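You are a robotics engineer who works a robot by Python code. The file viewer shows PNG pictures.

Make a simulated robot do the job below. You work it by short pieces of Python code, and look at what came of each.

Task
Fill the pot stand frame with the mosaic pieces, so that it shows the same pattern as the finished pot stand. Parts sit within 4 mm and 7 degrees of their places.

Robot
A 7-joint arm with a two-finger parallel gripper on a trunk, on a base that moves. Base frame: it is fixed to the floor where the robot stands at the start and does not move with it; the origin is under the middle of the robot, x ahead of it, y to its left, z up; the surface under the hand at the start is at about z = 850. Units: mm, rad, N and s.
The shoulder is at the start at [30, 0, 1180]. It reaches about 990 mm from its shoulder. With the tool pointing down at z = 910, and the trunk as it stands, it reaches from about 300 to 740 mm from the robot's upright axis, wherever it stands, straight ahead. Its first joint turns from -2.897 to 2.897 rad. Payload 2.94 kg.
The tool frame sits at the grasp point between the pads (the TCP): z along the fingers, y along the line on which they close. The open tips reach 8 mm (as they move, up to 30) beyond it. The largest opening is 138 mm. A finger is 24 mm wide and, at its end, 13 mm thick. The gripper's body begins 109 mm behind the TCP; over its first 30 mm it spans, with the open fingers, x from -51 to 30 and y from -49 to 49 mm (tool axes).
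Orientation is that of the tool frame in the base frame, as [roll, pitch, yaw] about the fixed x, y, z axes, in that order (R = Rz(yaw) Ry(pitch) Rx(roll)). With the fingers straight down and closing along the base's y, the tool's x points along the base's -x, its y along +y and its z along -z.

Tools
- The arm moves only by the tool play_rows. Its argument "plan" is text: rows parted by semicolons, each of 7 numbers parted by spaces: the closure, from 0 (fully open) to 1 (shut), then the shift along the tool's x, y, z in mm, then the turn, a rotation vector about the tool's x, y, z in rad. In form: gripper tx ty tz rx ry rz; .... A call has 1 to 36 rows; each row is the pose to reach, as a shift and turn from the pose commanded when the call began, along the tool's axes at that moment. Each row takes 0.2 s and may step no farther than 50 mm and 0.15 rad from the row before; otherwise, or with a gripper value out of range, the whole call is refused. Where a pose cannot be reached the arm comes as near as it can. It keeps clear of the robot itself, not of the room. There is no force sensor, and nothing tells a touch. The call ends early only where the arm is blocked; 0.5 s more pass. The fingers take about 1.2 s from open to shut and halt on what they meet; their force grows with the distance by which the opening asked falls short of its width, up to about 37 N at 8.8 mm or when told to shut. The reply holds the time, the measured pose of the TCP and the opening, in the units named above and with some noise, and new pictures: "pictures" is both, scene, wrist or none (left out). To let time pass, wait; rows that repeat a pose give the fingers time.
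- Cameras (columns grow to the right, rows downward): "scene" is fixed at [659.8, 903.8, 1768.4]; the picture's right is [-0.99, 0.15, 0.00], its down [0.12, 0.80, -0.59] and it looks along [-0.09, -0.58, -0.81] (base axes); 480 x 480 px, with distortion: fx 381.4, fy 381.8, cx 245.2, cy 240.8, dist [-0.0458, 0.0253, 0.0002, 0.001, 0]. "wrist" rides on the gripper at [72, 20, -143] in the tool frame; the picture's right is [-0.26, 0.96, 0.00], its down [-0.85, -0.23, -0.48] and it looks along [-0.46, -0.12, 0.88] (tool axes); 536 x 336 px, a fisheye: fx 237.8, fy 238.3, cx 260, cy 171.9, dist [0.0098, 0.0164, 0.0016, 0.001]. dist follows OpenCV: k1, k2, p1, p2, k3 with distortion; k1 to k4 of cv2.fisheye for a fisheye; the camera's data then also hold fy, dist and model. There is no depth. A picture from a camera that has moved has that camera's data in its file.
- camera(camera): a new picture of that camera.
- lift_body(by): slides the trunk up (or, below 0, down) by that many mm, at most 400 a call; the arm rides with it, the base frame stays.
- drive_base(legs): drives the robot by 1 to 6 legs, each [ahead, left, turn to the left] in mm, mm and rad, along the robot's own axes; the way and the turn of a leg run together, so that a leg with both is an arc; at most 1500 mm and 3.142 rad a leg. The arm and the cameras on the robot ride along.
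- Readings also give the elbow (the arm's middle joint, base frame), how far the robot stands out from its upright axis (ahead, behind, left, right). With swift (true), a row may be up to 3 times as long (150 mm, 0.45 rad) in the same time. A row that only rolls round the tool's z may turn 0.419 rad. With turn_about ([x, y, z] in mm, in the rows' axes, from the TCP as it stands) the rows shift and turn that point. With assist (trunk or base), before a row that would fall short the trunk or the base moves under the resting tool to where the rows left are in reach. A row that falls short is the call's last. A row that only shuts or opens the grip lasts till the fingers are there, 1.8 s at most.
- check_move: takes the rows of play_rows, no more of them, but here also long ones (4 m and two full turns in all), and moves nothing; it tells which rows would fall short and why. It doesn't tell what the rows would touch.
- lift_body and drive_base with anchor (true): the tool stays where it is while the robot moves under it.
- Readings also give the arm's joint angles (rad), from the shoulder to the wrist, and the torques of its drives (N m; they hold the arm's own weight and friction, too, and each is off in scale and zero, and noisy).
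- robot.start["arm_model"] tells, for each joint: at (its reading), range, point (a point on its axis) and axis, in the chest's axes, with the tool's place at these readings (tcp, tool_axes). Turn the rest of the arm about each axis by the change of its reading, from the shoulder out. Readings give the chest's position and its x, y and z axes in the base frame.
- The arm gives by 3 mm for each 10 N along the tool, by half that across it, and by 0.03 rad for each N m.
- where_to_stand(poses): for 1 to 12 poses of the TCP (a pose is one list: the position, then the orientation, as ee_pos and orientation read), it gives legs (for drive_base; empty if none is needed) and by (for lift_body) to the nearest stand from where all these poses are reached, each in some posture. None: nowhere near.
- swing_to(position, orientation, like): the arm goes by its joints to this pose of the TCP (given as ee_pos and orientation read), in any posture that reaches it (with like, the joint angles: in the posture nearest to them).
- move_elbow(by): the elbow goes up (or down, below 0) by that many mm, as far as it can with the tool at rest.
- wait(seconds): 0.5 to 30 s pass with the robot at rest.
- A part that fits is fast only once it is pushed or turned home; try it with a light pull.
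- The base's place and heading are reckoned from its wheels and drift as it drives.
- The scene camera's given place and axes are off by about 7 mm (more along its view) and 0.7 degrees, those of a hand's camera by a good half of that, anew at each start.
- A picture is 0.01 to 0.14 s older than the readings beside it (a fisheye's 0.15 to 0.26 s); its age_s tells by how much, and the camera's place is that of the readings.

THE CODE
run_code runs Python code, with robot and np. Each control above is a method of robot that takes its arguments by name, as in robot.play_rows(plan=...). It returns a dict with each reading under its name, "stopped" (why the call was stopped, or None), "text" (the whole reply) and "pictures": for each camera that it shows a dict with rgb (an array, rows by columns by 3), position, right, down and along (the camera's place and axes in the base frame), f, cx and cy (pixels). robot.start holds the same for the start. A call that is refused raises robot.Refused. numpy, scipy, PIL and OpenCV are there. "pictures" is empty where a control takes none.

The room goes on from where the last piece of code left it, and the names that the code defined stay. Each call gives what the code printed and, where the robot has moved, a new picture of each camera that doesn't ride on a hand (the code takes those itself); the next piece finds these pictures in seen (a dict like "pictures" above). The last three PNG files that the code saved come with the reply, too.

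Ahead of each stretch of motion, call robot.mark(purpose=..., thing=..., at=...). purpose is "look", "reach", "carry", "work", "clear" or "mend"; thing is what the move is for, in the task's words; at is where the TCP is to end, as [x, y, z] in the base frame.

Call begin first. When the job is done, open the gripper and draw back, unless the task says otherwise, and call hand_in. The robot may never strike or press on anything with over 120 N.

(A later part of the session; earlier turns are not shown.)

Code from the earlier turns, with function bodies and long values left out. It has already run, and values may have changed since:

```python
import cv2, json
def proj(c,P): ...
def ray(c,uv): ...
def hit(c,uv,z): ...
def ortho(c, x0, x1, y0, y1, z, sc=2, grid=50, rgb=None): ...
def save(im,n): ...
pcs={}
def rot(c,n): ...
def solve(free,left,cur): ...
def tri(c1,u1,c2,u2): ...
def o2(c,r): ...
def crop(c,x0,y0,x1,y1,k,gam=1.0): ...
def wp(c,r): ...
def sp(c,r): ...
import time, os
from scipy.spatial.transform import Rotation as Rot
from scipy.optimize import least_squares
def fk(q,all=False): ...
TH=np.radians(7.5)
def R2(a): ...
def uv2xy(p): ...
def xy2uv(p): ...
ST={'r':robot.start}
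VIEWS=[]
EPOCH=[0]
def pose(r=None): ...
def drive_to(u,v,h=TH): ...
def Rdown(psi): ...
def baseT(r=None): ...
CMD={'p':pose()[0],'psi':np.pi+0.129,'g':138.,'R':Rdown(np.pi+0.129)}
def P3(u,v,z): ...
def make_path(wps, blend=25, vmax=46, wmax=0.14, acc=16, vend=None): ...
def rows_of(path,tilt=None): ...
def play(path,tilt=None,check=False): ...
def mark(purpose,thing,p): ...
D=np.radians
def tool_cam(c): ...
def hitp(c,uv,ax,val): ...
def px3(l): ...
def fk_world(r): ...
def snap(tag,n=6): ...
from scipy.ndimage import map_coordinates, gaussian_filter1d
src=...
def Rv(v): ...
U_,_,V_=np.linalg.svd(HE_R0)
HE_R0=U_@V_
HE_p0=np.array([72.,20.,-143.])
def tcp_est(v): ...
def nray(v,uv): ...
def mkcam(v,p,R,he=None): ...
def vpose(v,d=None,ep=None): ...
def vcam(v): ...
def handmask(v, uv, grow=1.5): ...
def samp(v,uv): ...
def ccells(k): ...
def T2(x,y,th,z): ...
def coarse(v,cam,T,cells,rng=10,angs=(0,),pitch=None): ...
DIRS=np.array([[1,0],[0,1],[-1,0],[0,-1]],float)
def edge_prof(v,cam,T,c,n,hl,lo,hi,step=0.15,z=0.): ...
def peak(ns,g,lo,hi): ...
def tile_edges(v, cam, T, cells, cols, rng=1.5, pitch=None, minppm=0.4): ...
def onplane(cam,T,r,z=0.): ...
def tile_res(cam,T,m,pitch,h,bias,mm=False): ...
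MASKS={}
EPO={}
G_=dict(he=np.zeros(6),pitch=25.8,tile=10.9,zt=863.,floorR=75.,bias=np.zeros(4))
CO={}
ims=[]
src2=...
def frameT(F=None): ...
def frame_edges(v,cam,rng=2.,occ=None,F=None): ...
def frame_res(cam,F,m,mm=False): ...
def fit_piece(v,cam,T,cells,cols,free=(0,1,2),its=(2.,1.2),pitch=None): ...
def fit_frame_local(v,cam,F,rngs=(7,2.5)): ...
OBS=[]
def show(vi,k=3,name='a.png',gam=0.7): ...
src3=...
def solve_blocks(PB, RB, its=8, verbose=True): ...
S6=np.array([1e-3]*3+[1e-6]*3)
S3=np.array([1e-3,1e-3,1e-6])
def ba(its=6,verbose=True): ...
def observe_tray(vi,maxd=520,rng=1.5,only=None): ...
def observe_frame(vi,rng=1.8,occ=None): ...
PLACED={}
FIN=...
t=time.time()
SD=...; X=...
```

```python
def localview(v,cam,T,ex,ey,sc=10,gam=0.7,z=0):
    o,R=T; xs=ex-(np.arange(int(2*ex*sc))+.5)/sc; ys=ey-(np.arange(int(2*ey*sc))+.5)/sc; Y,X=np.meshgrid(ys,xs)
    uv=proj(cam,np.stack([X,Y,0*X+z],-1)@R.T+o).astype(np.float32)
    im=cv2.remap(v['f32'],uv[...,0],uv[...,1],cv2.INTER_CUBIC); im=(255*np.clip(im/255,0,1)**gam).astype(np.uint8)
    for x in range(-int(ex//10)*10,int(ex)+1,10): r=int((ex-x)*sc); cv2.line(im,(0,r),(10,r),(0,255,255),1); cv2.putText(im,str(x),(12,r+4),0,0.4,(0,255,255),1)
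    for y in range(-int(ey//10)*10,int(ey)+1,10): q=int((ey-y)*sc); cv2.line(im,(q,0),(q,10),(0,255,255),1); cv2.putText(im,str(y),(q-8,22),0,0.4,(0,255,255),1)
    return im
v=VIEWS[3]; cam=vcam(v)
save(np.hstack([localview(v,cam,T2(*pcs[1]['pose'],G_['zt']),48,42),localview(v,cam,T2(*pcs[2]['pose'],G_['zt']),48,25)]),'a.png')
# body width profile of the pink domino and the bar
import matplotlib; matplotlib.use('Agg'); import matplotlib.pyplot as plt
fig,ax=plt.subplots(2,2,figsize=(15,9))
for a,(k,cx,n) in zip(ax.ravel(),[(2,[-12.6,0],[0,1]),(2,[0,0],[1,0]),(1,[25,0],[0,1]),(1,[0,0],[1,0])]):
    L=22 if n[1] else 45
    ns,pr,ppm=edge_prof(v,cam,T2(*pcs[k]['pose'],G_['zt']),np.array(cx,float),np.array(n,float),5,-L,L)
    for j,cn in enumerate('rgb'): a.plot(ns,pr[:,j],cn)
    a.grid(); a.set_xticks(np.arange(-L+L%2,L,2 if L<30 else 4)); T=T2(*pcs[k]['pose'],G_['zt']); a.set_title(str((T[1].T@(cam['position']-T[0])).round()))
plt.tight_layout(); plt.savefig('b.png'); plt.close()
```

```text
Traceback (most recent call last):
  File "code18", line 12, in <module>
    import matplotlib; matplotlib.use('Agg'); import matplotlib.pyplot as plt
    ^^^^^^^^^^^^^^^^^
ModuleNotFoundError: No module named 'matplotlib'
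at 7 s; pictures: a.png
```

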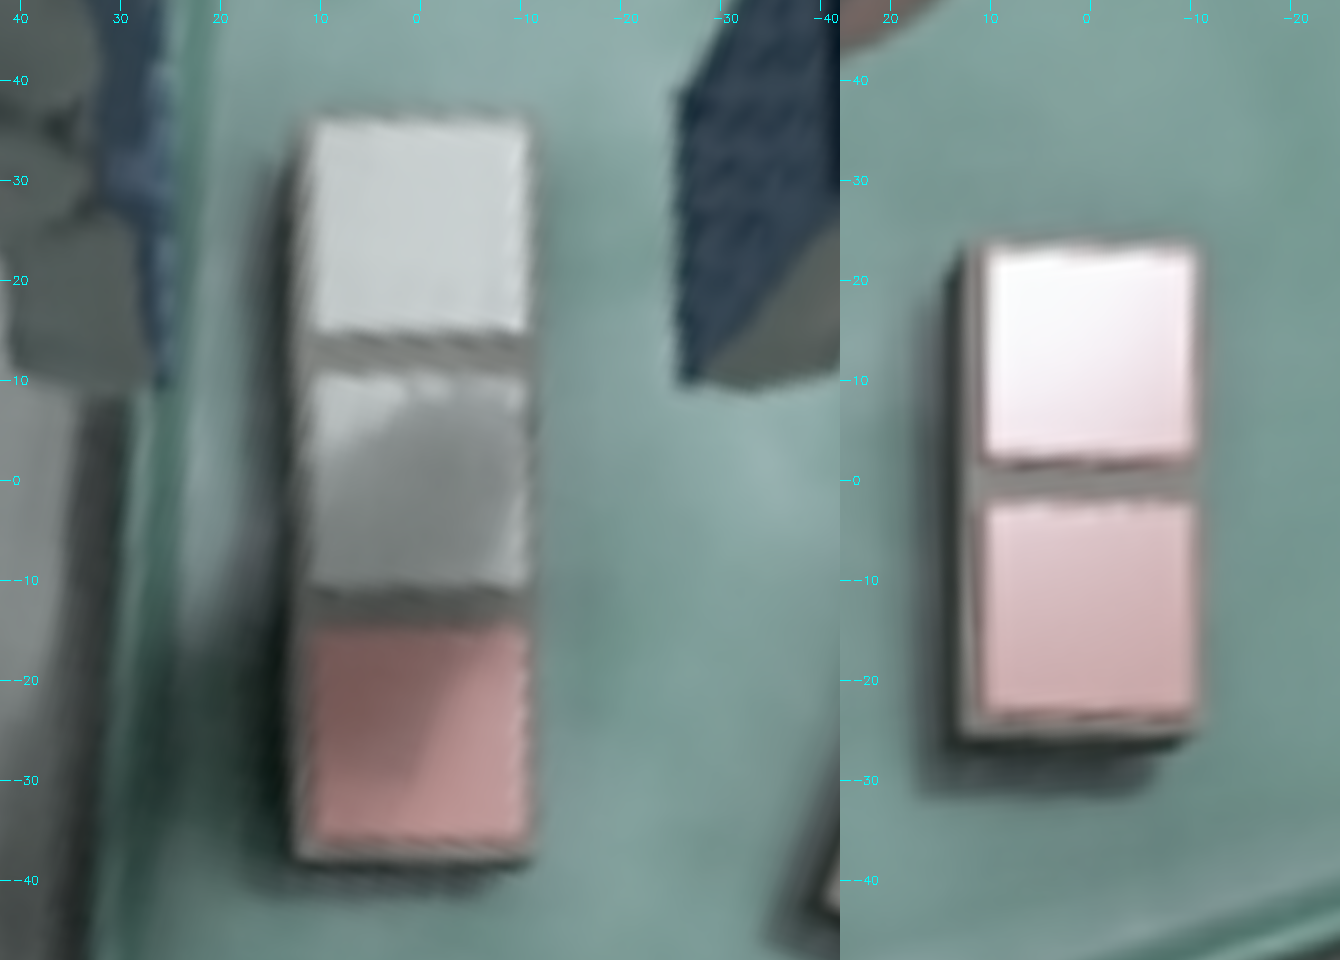

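```python
def plotp(items,name,W=760,H=330):
    ims=[]
    for title,ns,pr in items:
        im=np.full((H,W,3),255,np.uint8); fx=lambda n:((n-ns[0])/(ns[-1]-ns[0])*(W-1))
        for g in range(int(np.ceil(ns[0])),int(ns[-1])+1):
            cv2.line(im,(int(fx(g)),0),(int(fx(g)),H),(225,225,225) if g%2 else (190,190,190),1)
            if g%2==0: cv2.putText(im,str(g),(int(fx(g))-8,H-4),0,0.35,(0,0,0),1)
        for j,cn in enumerate([(255,0,0),(0,160,0),(0,0,255)]):
            cv2.polylines(im,[np.c_[fx(ns),H-16-pr[:,j]*(H-30)/255].astype(np.int32)],False,cn,1,cv2.LINE_AA)
        cv2.putText(im,title,(5,14),0,0.5,(0,0,0),1); ims.append(im)
    if len(ims)%2: ims.append(ims[0]*0+255)
    save(np.vstack([np.hstack(ims[i:i+2]) for i in range(0,len(ims),2)]),name)
it=[]
for vi,k,ci,n,lo,hi in[(3,2,0,[0,1],-16,22),(3,2,0,[1,0],-20,18),(3,1,2,[0,1],-16,32),(3,3,1,[0,-1],-16,26),(3,3,0,[0,-1],-16,26),(3,6,1,[0,1],-16,30),(2,5,0,[-1,0],-16,34),(2,3,1,[1,0],-16,30)]:
    v=VIEWS[vi]; cam=vcam(v); T=T2(*pcs[k]['pose'],G_['zt']); cc=ccells(k)[ci]*G_['pitch']; n=np.array(n,float)
    v2=dict(v); v2['w']=v['w']; t=np.array([-n[1],n[0]]); ns=np.arange(lo,hi,.15); ts=np.linspace(-4,4,12)
    L=cc+ns[:,None,None]*n+ts[None,:,None]*t; pr=samp(v,proj(cam,np.concatenate([L,0*L[...,:1]],-1)@T[1].T+T[0])).mean(1)
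    pc=T[1].T@(cam['position']-T[0]); it.append(('v%d p%d cam n %.0f z %.0f'%(vi,k,(pc[:2]-cc)@n,pc[2]),ns,pr))
plotp(it,'a.png')
```

```text
at 7 s; pictures: a.png
```

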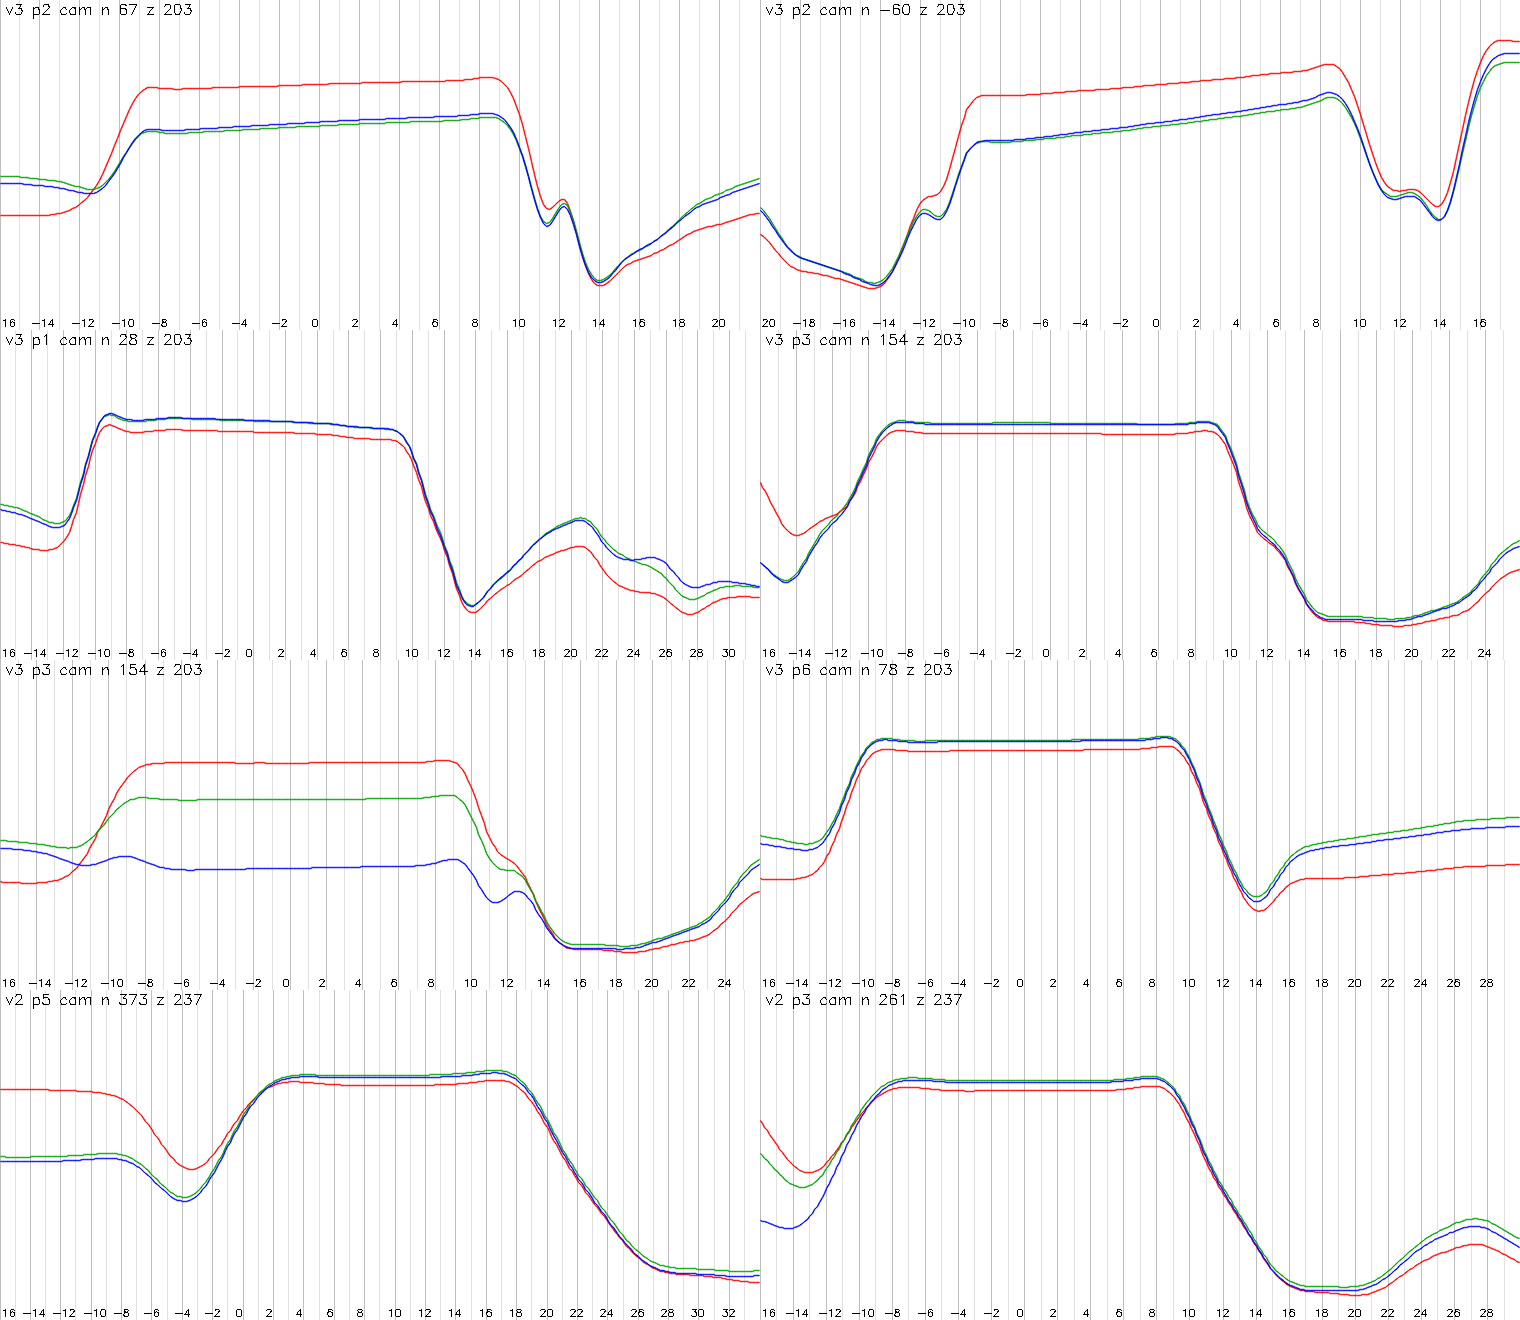

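```python
def to_odo(p,psi,ep=None):
    e=EPO.setdefault(EPOCH[0] if ep is None else ep,np.zeros(3)); c0=np.array([650.,200,0])
    return Rv([0,0,-e[2]])@(np.asarray(p,float)-c0-[e[0],e[1],0])+c0,psi-e[2]
def near(a,b): return b+(a-b+np.pi)%(2*np.pi)-np.pi
x,y,th=pcs[1]['pose']; psi=near(th-np.pi/2,np.pi)
p=np.array([x,y,908.])
path=make_path([(p,psi,84)])
path[:,4]=40+44*np.linspace(0,1,len(path))**1.5
path[:,2]=930-22*np.linspace(0,1,len(path))**2
print(play(path,check=True))
mark('reach','mosaic piece (pink-white-white bar)',[x,y,882])
r=play(path)
c=snap('low1',10); vi=len(VIEWS)-1
f=fit_piece(c,vcam(c),T2(*pcs[1]['pose'],G_['zt']),ccells(1),pcs[1]['col'],its=(3,1.5)); print(f['T'][0],f['yaw'],f['n'],f['rms'],pcs[1]['pose'])
observe_tray(vi,450,2.0); observe_frame(vi,3); ba(); observe_tray(vi,450); observe_frame(vi); X,SD=ba(); print(c['d'],pcs[1]['pose'])
show(vi); save(crop(c,170,100,350,230,8,0.7),'b.png')
```

```text
every row is in reach
t 10.0 rows 14 uvz [750.5 -51.5 908.3] err [-0.5  0.1  0.3] rot [-2. -1.  2.] w 83.5 q [ 0.1   1.07 -0.25  1.04  0.25  1.06 -0.4 ] 
Traceback (most recent call last):
  File "code20", line 15, in <module>
    f=fit_piece(c,vcam(c),T2(*pcs[1]['pose'],G_['zt']),ccells(1),pcs[1]['col'],its=(3,1.5)); print(f['T'][0],f['yaw'],f['n'],f['rms'],pcs[1]['pose'])
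                                                                                                   ~^^^^^
TypeError: 'NoneType' object is not subscriptable
at 10 s; pictures: scene
```

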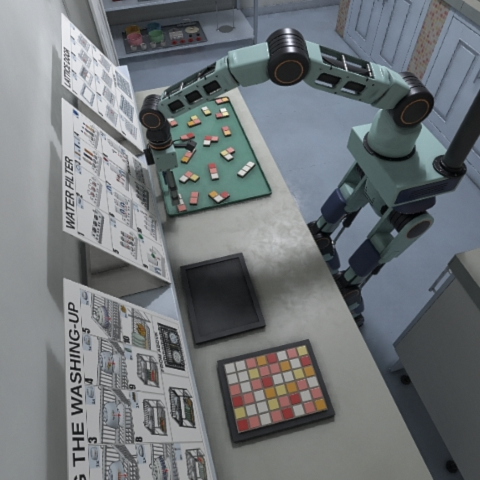

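```python
im=crop(c,0,0,536,336,3,0.8); cam=vcam(c)
for k in (1,2,3,4,5):
    T=T2(*pcs[k]['pose'],G_['zt'])
    for cc in ccells(k)*G_['pitch']:
        q=proj(cam,np.c_[cc+10.4*np.array([[1,1],[1,-1],[-1,-1],[-1,1]]),np.zeros(4)]@T[1].T+T[0]); cv2.polylines(im,[((q+.5)*3).astype(np.int32)],True,(0,0,255),1)
save(im,'a.png'); save(crop(c,170,100,350,230,8,0.7),'b.png')
```

```text
at 10 s; pictures: a.png, b.png
```

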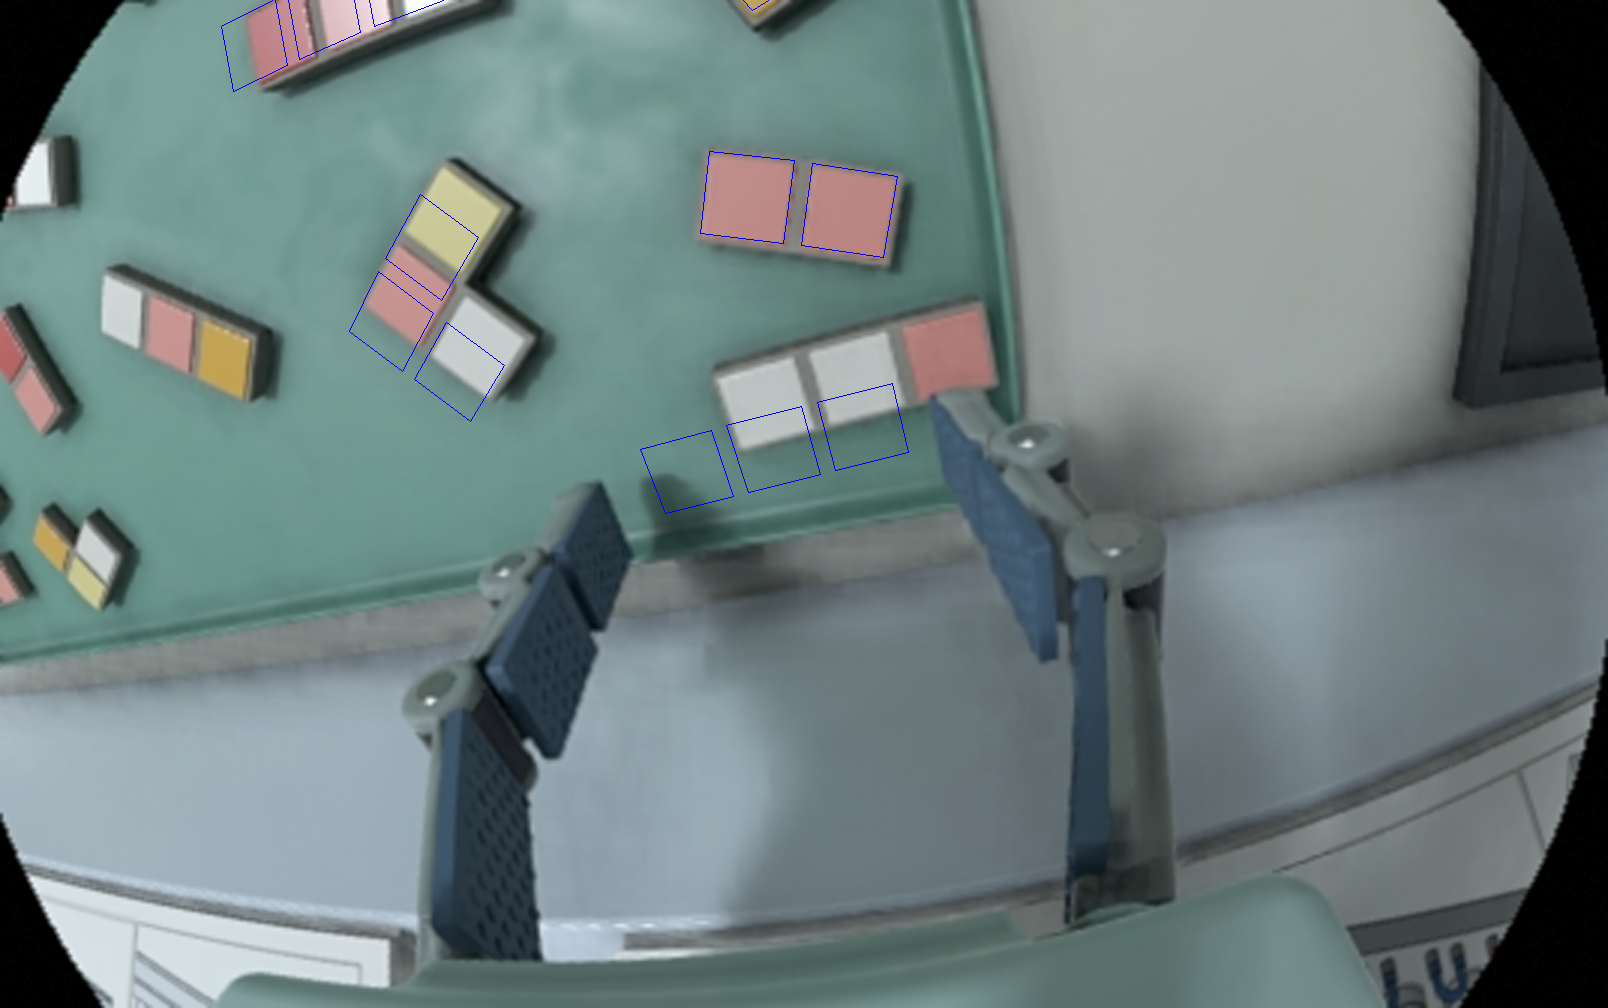

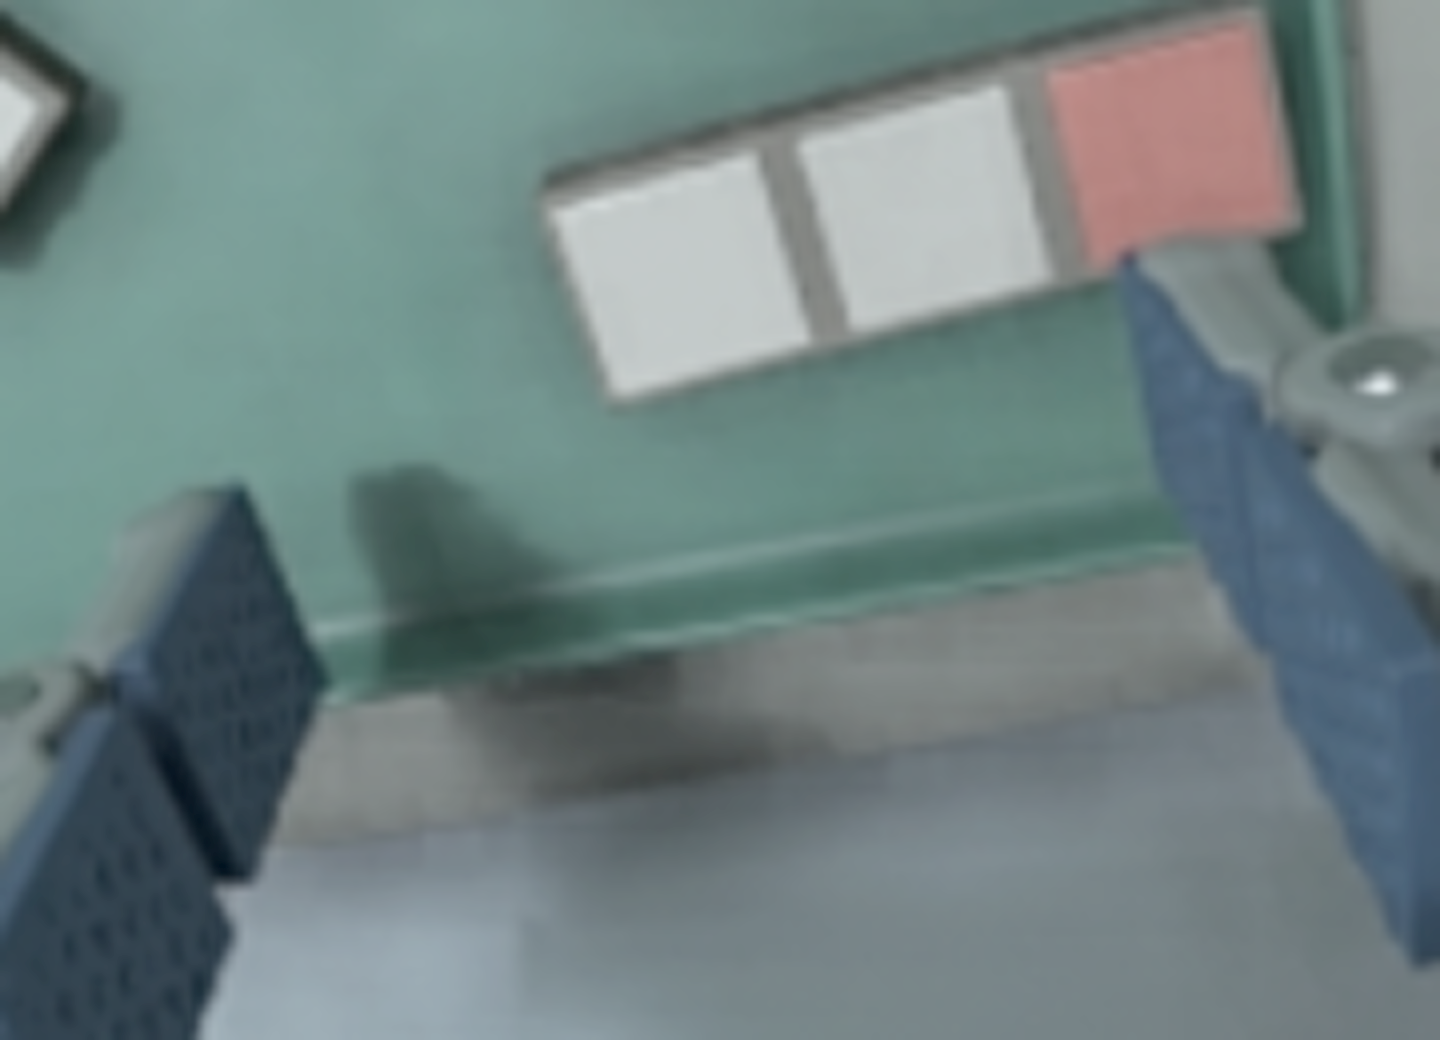

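```python
vi=len(VIEWS)-1; cam=vcam(c)
def relocate(vi,k,rng=14,angs=(-4,-2,0,2,4),setit=True):
    v=VIEWS[vi]; cam=vcam(v); T=T2(*pcs[k]['pose'],G_['zt'])
    b=coarse(v,cam,T,ccells(k),rng=rng,angs=D(angs)); f=fit_piece(v,cam,(b[1],b[2]),ccells(k),pcs[k]['col'])
    if f is None: print(k,'not found'); return None
    new=np.r_[f['T'][0][:2],f['yaw']]; d=new-pcs[k]['pose']; d[2]=np.degrees(near(d[2],0))
    print('piece',k,'score %.0f n %d rms %.2f'%(b[0],f['n'],f['rms']),'shift',d.round(1))
    if setit: pcs[k]['pose']=new
    return f
pcs[101]=dict(pcs[1]); pcs[101]['taken']=vi; pcs[1]['since']=vi
for o in OBS:
    if o['kind']=='tray' and o['k']==1: o['k']=101
relocate(vi,1,40,range(-8,9,2))
for k in(4,7,5,10): relocate(vi,k)
def observe_tray(vi,maxd=520,rng=1.5,only=None):
    v=VIEWS[vi]; cam=vcam(v); OBS[:]=[o for o in OBS if not(o['vi']==vi and o['kind']=='tray')]
    for k,p in pcs.items():
        if p.get('taken',1e9)<=vi or p.get('since',0)>vi or (only and k not in only): continue
        T=T2(*p['pose'],G_['zt'])
        if np.linalg.norm(T[0]-cam['position'])>maxd: continue
        m=tile_edges(v,cam,T,ccells(k),p['col'],rng,minppm=0.45)
        if len(m['a'])>=8: OBS.append(dict(vi=vi,kind='tray',k=k,m=m))
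FIN+=[(84,4,1,-1,170+242/8-.5,100+485/8-.5),(84,4,-1,-1,170+330/8-.5,100+683/8-.5),(84,4,1,1,170+1120/8-.5,100+256/8-.5)]
for rep in range(2):
    for j in range(5): observe_tray(j,450,1.8)
    observe_frame(vi,2.5); X,SD=ba(6,rep==1)
print([v['d'].round(4) for v in VIEWS])
print(pcs[1]['pose'],pcs[2]['pose'])
print(ST['r']['text'])
save(localview(c,vcam(c),T2(*pcs[1]['pose'],G_['zt']),60,60,8),'a.png')
```

```text
piece 1 score 63 n 20 rms 0.12 shift [-18.4  23.8   0.7]
piece 4 score 74 n 24 rms 0.16 shift [-6.2  7.6 -0.5]
piece 7 score 64 n 24 rms 0.19 shift [-8.5  9.6 -1.7]
piece 5 score 45 n 8 rms 0.08 shift [0.2 9.7 1.1]
piece 10 score 36 n 9 rms 0.36 shift [-10.2  11.3  -0.6]
cost 161.5 n par 89
he [0.0755 2.6533 3.319  0.0014 0.0042 0.0059] +- [0.3327 0.3029 2.3119 0.0015 0.0015 0.0016]
geo [ 25.1408  10.3281 867.026  870.    ] +- [ 0.0988  0.0567  2.4128 19.996 ]
bias [-0.1547  0.2391  0.3147 -0.1616] +- [0.1601 0.0548 0.1407 0.1697]
F [647.6984 414.3551   0.0999 864.5893  89.73   115.3913  76.207  101.6937  11.1522   6.    ] +- [0.6023 0.5486 0.002  2.3858 0.211  0.2301 0.2246 0.3039 0.3072 3.    ]
fin [11.5469  2.436  23.971  23.5027 20.6499] +- [0.1447 2.3313 2.3978 2.3995 2.3755]
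finres [-0.3 -0.2 -0.3  0.2 -0.8 -0.3  0.3  0.   0.3  0.  -0.1 -0.1  0.5  0.1  1.   0.3  0.6 -0.  -0.9  0.2  0.2 -0.2 -0.2  0.2 -0.3  0.1]
[array([ 0.004 ,  0.0016,  0.0284, -0.    , -0.    , -0.    ]), array([ 0.0583,  0.1483,  0.3097,  0.0003, -0.0007,  0.0006]), array([-0.2004, -0.6886, -1.0527, -0.0015,  0.001 ,  0.0001]), array([ 0.5843,  0.4452,  0.3472, -0.0001, -0.0009, -0.0017]), array([-0.4457,  0.0933,  0.3638,  0.0004,  0.0009,  0.0003])]
[732.40724792  70.64347939  -1.36838944] [686.31852884  58.23202294  -1.78455313]
t: 10.0
ee_pos: [750.8, 46.9, 908.3]
orientation: [-3.139, 0.001, -2.952]
gripper_width: 83.5
joint angles: [0.098, 1.07, -0.246, 1.038, 0.246, 1.059, -0.398]
joint torques: [0.52, -23.2, -1.74, -7.04, 0.14, 0.26, -0.06]
elbow: [433.0, 108.3, 1322.0]
joints allow a turn about the tool's z of: [3.665, -2.967]
trunk travel left (down, up): [-400.0, 54.0]
robot x, y, heading: [73.8, 100.3, 0.13]
stands out: [717.0, 283.0, 283.0, 283.0]
chest position: [73.0, 99.7, 1179.4]
chest axes: [[0.9916, 0.1291, 0.0], [-0.1291, 0.9916, 0.0], [0.0, 0.0, 1.0]]
at 10 s; pictures: a.png
```

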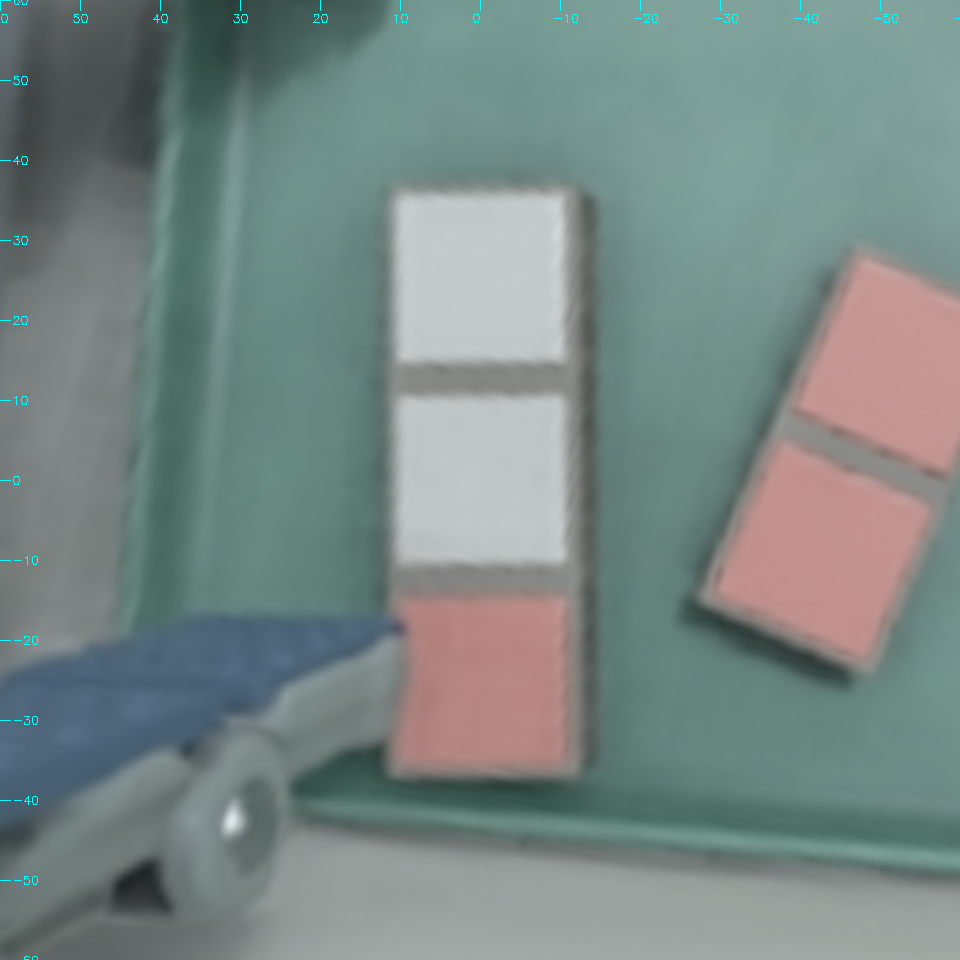

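```python
TIPW=[0,24,33,46,58,75,84,110,138]
def tipz(w): return G_['fin'][2]+np.interp(w,TIPW,[-2.0,0.0,0.1,-0.1,-0.8,-2.3,-3.3,-9.5,-21.5])
def grasp_pose(k,g,rel,depth,w):
    x,y,th=pcs[k]['pose']; p=np.r_[np.array([x,y])+R2(th)@np.array(g,float),G_['zt']-depth+tipz(w)]
    return p,near(th+rel,np.pi+TH)
p,psi=grasp_pose(1,(2,0.3),np.pi,5.5,24.5); print(p,np.degrees(psi))
mark('mend','mosaic piece (pink-white-white bar)',p)
path=make_path([(p+[0,0,17],psi,30)])
r=play(path)
c=snap('low1b',8); vi=len(VIEWS)-1
f=relocate(vi,1,6,(-2,0,2),False); f=relocate(vi,2,6,(-2,0,2),False)
observe_tray(vi,450,2); X,SD=ba(4); print(c['d'])
show(vi); save(crop(c,190,80,340,220,8,0.7),'b.png')
```

```text
[733.1031789   68.74461656 885.50250708] 101.59706012505688
t 13.9 rows 14 uvz [735.  -29.2 901.5] err [-0.6 -1.7 -1. ] rot [1. 2. 2.] w 29.3 q [-0.09  1.07 -0.52  1.16  0.54  1.04  1.02] 
piece 1 score 37 n 15 rms 0.17 shift [ 0.1 -1.3  0.2]
2 not found
cost 201.4 n par 95
he [0.2221 2.5281 3.312  0.0006 0.0036 0.0062] +- [0.327  0.283  2.3117 0.0014 0.0015 0.0016]
geo [ 25.1088  10.3196 867.1724 870.    ] +- [ 0.0927  0.0525  2.3951 19.996 ]
bias [-0.168   0.2705  0.3171 -0.2273] +- [0.1481 0.0494 0.117  0.1543]
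F [647.876  414.2605   0.0996 864.7952  89.7945 115.4219  76.2653 101.723   11.1512   6.    ] +- [0.5783 0.5286 0.002  2.377  0.2042 0.2238 0.2196 0.2999 0.3067 3.    ]
fin [11.5539  2.4604 24.024  23.5565 20.6974] +- [0.1446 2.3308 2.396  2.3977 2.3744]
finres [-0.3 -0.1 -0.2  0.3 -0.8 -0.3  0.3  0.   0.4  0.  -0.  -0.1  0.5  0.1  1.   0.4  0.6  0.  -0.8  0.2  0.2 -0.2 -0.1  0.2 -0.3  0.1]
[-0.10423731  0.72763459 -0.53517948  0.00004446 -0.00144488 -0.00026565]
at 14 s; pictures: scene, a.png, b.png
```

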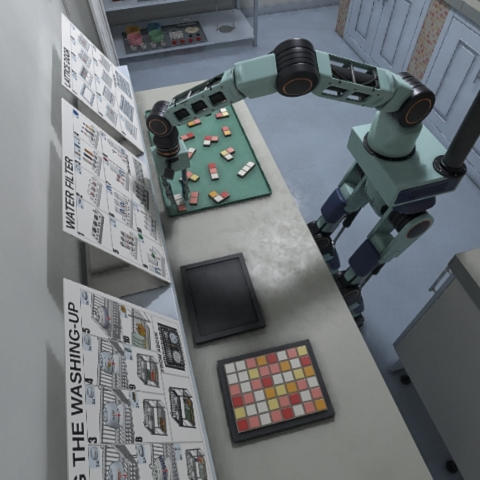

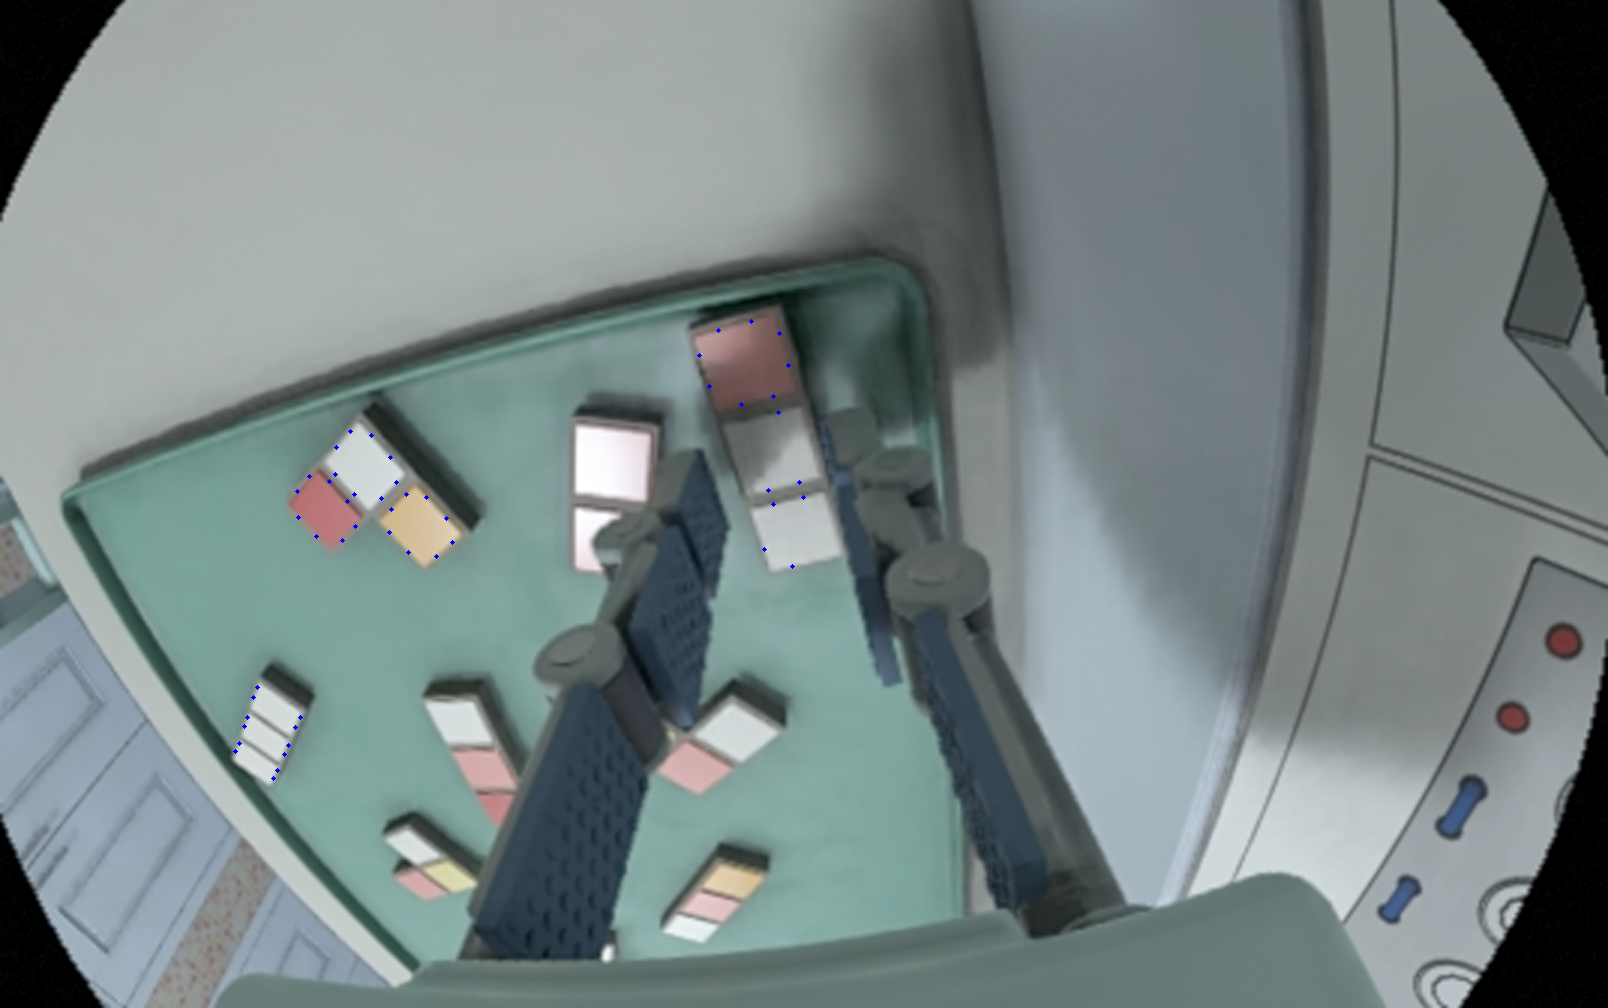

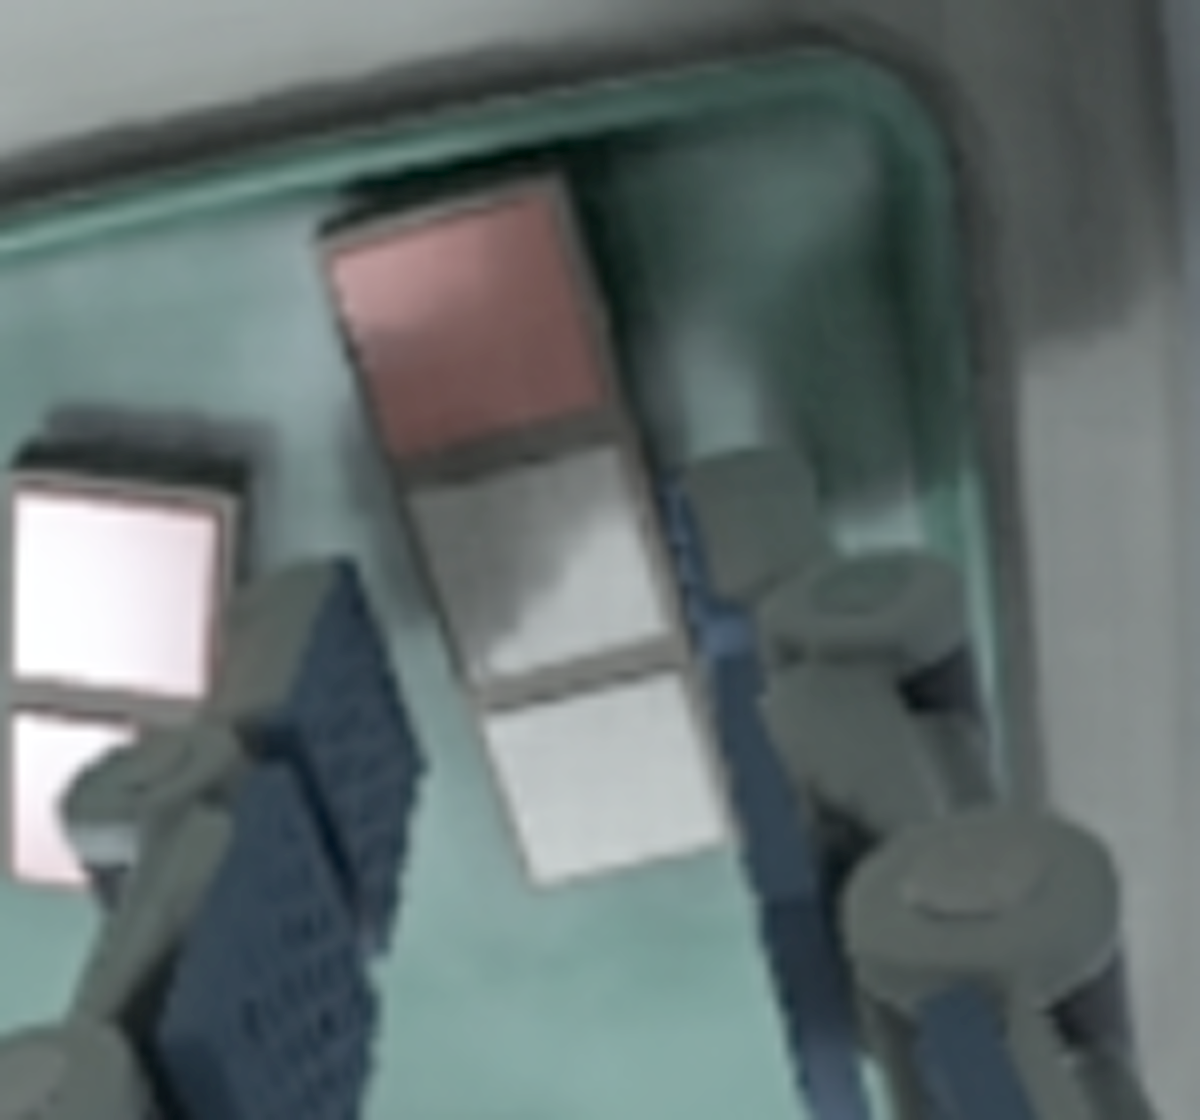

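```python
def yaw_of(R): return np.arctan2(R[1,0],R[0,0])
def cmd_for(v,p,psi):
    # command that brings the hand to (p,psi), given where view v shows it to be
    pa,Ra=vpose(v); e=EPO[v['ep']]
    return v['cmd']['p']+Rv([0,0,-e[2]])@(np.asarray(p)-pa), v['cmd']['psi']+near(psi-yaw_of(Ra),0)
p,psi=grasp_pose(1,(2,0.3),np.pi,5.5,24.5); pc,psc=cmd_for(c,p,psi); print(p,pc,psi,psc)
mark('reach','mosaic piece (pink-white-white bar)',pc)
path=make_path([(pc,psc,30)],acc=8,vend=5)
path=np.vstack([path,path[-1],np.r_[pc,psc,18.]])
r=play(path)
c=snap('grip1',8); c['contact']=True; vi=len(VIEWS)-1; pcs[1]['taken']=vi
save(crop(c,190,80,340,220,8,0.7),'b.png'); print(r['text'])
```

```text
[733.14941084  68.46713067 885.70194018] [733.75079869  68.57031933 886.8290255 ] 1.7736954180197433 1.7734091883408363
t 15.4 rows 6 uvz [735.3 -28.3 885.5] err [-1.1 -0.7 -1.3] rot [1. 2. 2.] w 24.9 q [-0.08  1.09 -0.52  1.16  0.54  1.02  1.02] 
t: 15.4
ee_pos: [732.7, 67.9, 885.5]
orientation: [-3.14, -0.001, 1.775]
gripper_width: 24.9
joint angles: [-0.082, 1.094, -0.515, 1.161, 0.543, 1.019, 1.018]
joint torques: [0.5, -22.27, -3.81, -6.19, 0.15, 0.23, -0.09]
elbow: [433.4, 158.4, 1315.7]
joints allow a turn about the tool's z of: [2.269, -4.712]
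trunk travel left (down, up): [-400.0, 54.0]
robot x, y, heading: [73.8, 100.3, 0.13]
stands out: [700.0, 283.0, 283.0, 283.0]
chest position: [73.0, 99.7, 1179.4]
chest axes: [[0.9916, 0.1291, 0.0], [-0.1291, 0.9916, 0.0], [0.0, 0.0, 1.0]]
at 15 s; pictures: scene, b.png
```

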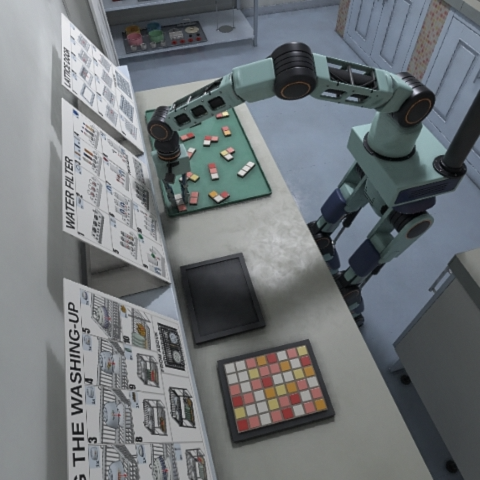

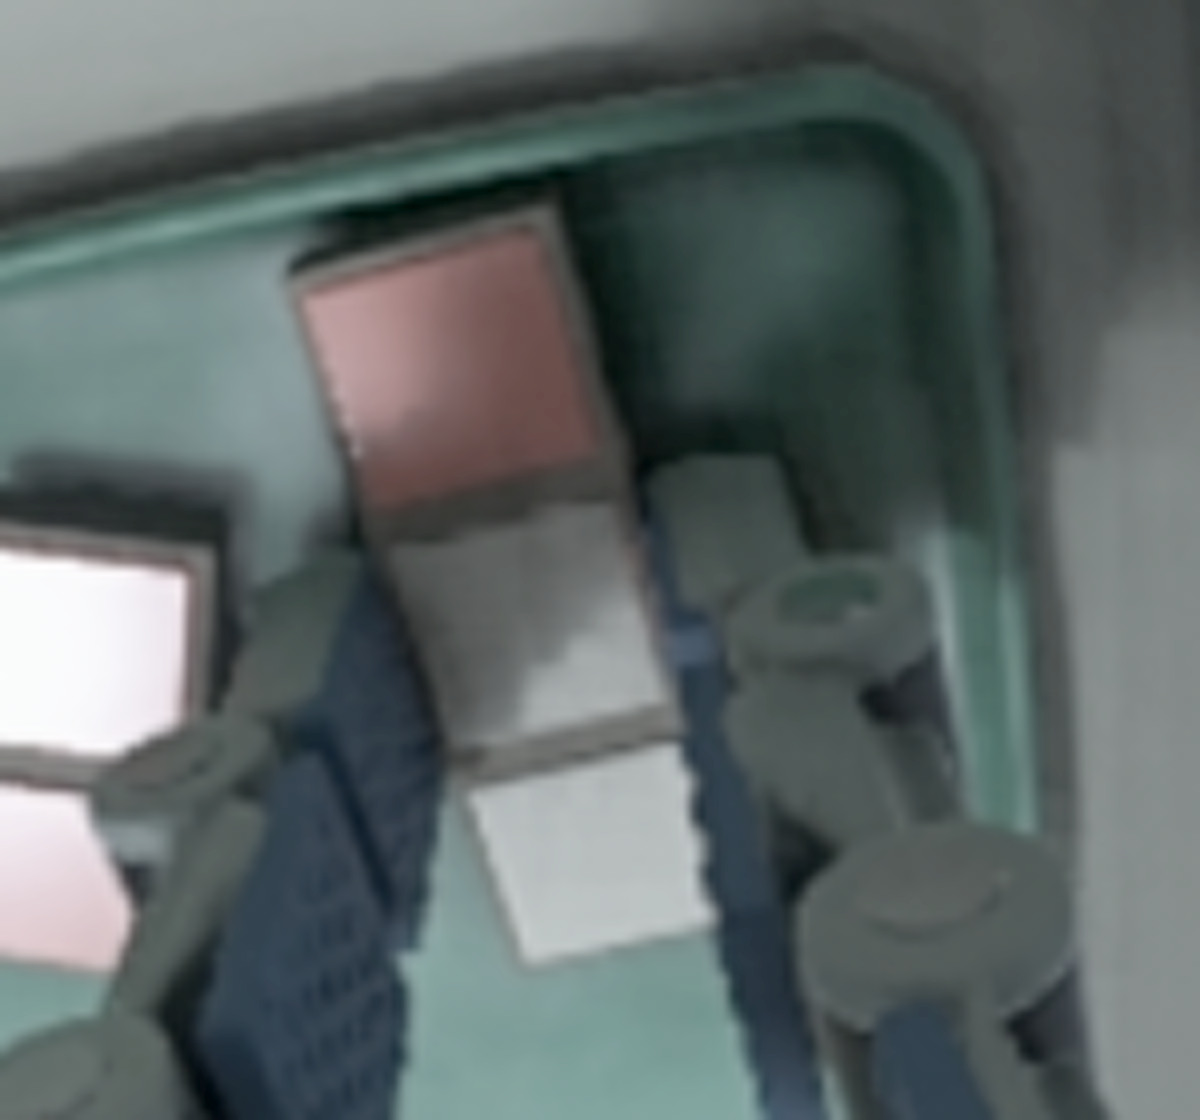

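```python
def handmask(v,uv,grow=1):
    uv=np.asarray(uv,float); sh=uv.shape[:-1]; uv=uv.reshape(-1,2)
    key=(round(v['w']),grow)
    if key not in MASKS:
        t=mkcam(v,np.zeros(3),np.eye(3)); S=4; m=np.ones((336*S,536*S),np.uint8); h=round(v['w'])/2; dz=tipz(v['w'])
        for s in(-1,1):
            def box(y0,y1,z0,z1,xx=11.8,y0b=None,y1b=None):
                y0b=y0 if y0b is None else y0b; y1b=y1 if y1b is None else y1b
                pts=[[x,s*y,z] for x in(-xx,0,xx) for f in(0,.5,1) for y,z in((y0+(y0b-y0)*f,z0+(z1-z0)*f),(y1+(y1b-y1)*f,z0+(z1-z0)*f))]
                cv2.fillConvexPoly(m,cv2.convexHull(np.round((proj(t,pts)+.5)*S-.5).astype(np.int32)),0)
            box(h-.3,h+14,dz+.5,dz-34); box(h+4,h+22,dz-28,dz-47,13.5); box(h-.3,h+17,dz-34,dz-72); box(h+3,h+23,dz-66,dz-88,13.5)
            box(h+3,h+19,dz-80,-112,12.5,21,42)
        m=(cv2.resize(m.astype(np.float32),(536,336),interpolation=cv2.INTER_AREA)>0.9).astype(np.uint8)
        m[288:]=0; yy,xx=np.mgrid[:336,:536]; m[np.hypot(xx-268,yy-168)>266]=0; m[:2]=0;m[:,:2]=0;m[:,-2:]=0
        k=int(2*round(grow)+1); MASKS[key]=cv2.erode(m,np.ones((k,k),np.uint8))
    m=MASKS[key]; x=np.round(uv[:,0]).astype(int); y=np.round(uv[:,1]).astype(int)
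    ok=(x>=0)&(x<536)&(y>=0)&(y<336); o=np.zeros(len(uv),bool); o[ok]=m[y[ok],x[ok]]>0
    if 'hm' in v: o[ok]&=v['hm'][y[ok],x[ok]]>0
    return o.reshape(sh)
MASKS.clear()
ims=[]
for v in (VIEWS[4],VIEWS[6]):
    yy,xx=np.mgrid[:336,:536]; m=handmask(v,np.stack([xx,yy],-1)); im=v['rgb'].copy(); im[...,0][~m]=np.minimum(im[...,0][~m].astype(int)+50,255); ims.append(im[60:,100:440])
save(cv2.resize(np.hstack(ims),None,fx=2.5,fy=2.5),'a.png')
FLIP=np.diag([1.,-1,-1])
def tcam(v): return mkcam(v,np.zeros(3),FLIP)   # hand frame with z up: x = tool x, y = -tool y
def inhand(v,k,T0,free=(0,1,2),its=(2.,1.2)):
    f=fit_piece(v,tcam(v),T0,ccells(k),pcs[k]['col'],free,its)
    o,R=f['T']; print('in hand',o.round(2),'yaw %.2f'%np.degrees(f['yaw']),'tilt',np.degrees(R[:2,2]).round(2),'n',f['n'],'rms %.2f'%f['rms'],'sd',f['sd'].round(3)); return f
T0=(np.array([2.,0,-tipz(24.5)+5.5]),Rv([0,0,np.pi]))
for fr in((0,1,2),(0,1,2,3),(0,1,2,3,4,5)): f=inhand(c,1,T0,fr)
observe_tray(vi,450,2); ba(4,False); print(vpose(c)[0],G_['zt']-vpose(c)[0][2])
def cell_xy(a,b,gap=0.5):
    F=G_['F']; return F[:2]+R2(F[2])@np.array([F[6]-gap-12.25-(5-a)*25.,F[7]-gap-12.25-(7-b)*25.])
q=cell_xy(4,7); print(q)
pp=np.r_[q+R2(G_['F'][2])@[2,0],905]
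path=make_path([(CMD['p']+[0,0,40],CMD['psi'],18),(pp+[-8,-8,20],np.pi+G_['F'][2],18),(pp-[0,0,17],np.pi+G_['F'][2],18)])
print(len(path),play(path,check=True))
```

```text
in hand [  2.18   0.19 -18.53] yaw 179.88 tilt [0. 0.] n 12 rms 0.16 sd [0.074 0.074 0.003]
in hand [  1.97   0.3  -19.1 ] yaw 179.90 tilt [0. 0.] n 12 rms 0.15 sd [0.135 0.099 0.003 0.34 ]
in hand [  1.59   0.51 -20.21] yaw -179.93 tilt [ 1.05 -0.24] n 12 rms 0.15 sd [0.338 0.188 0.004 1.072 0.04  0.016]
[732.35664731  68.23806713 886.04721305] -18.825947905000817
[677.43925386 506.64961278]
15 every row is in reach
at 15 s; pictures: scene, a.png
```

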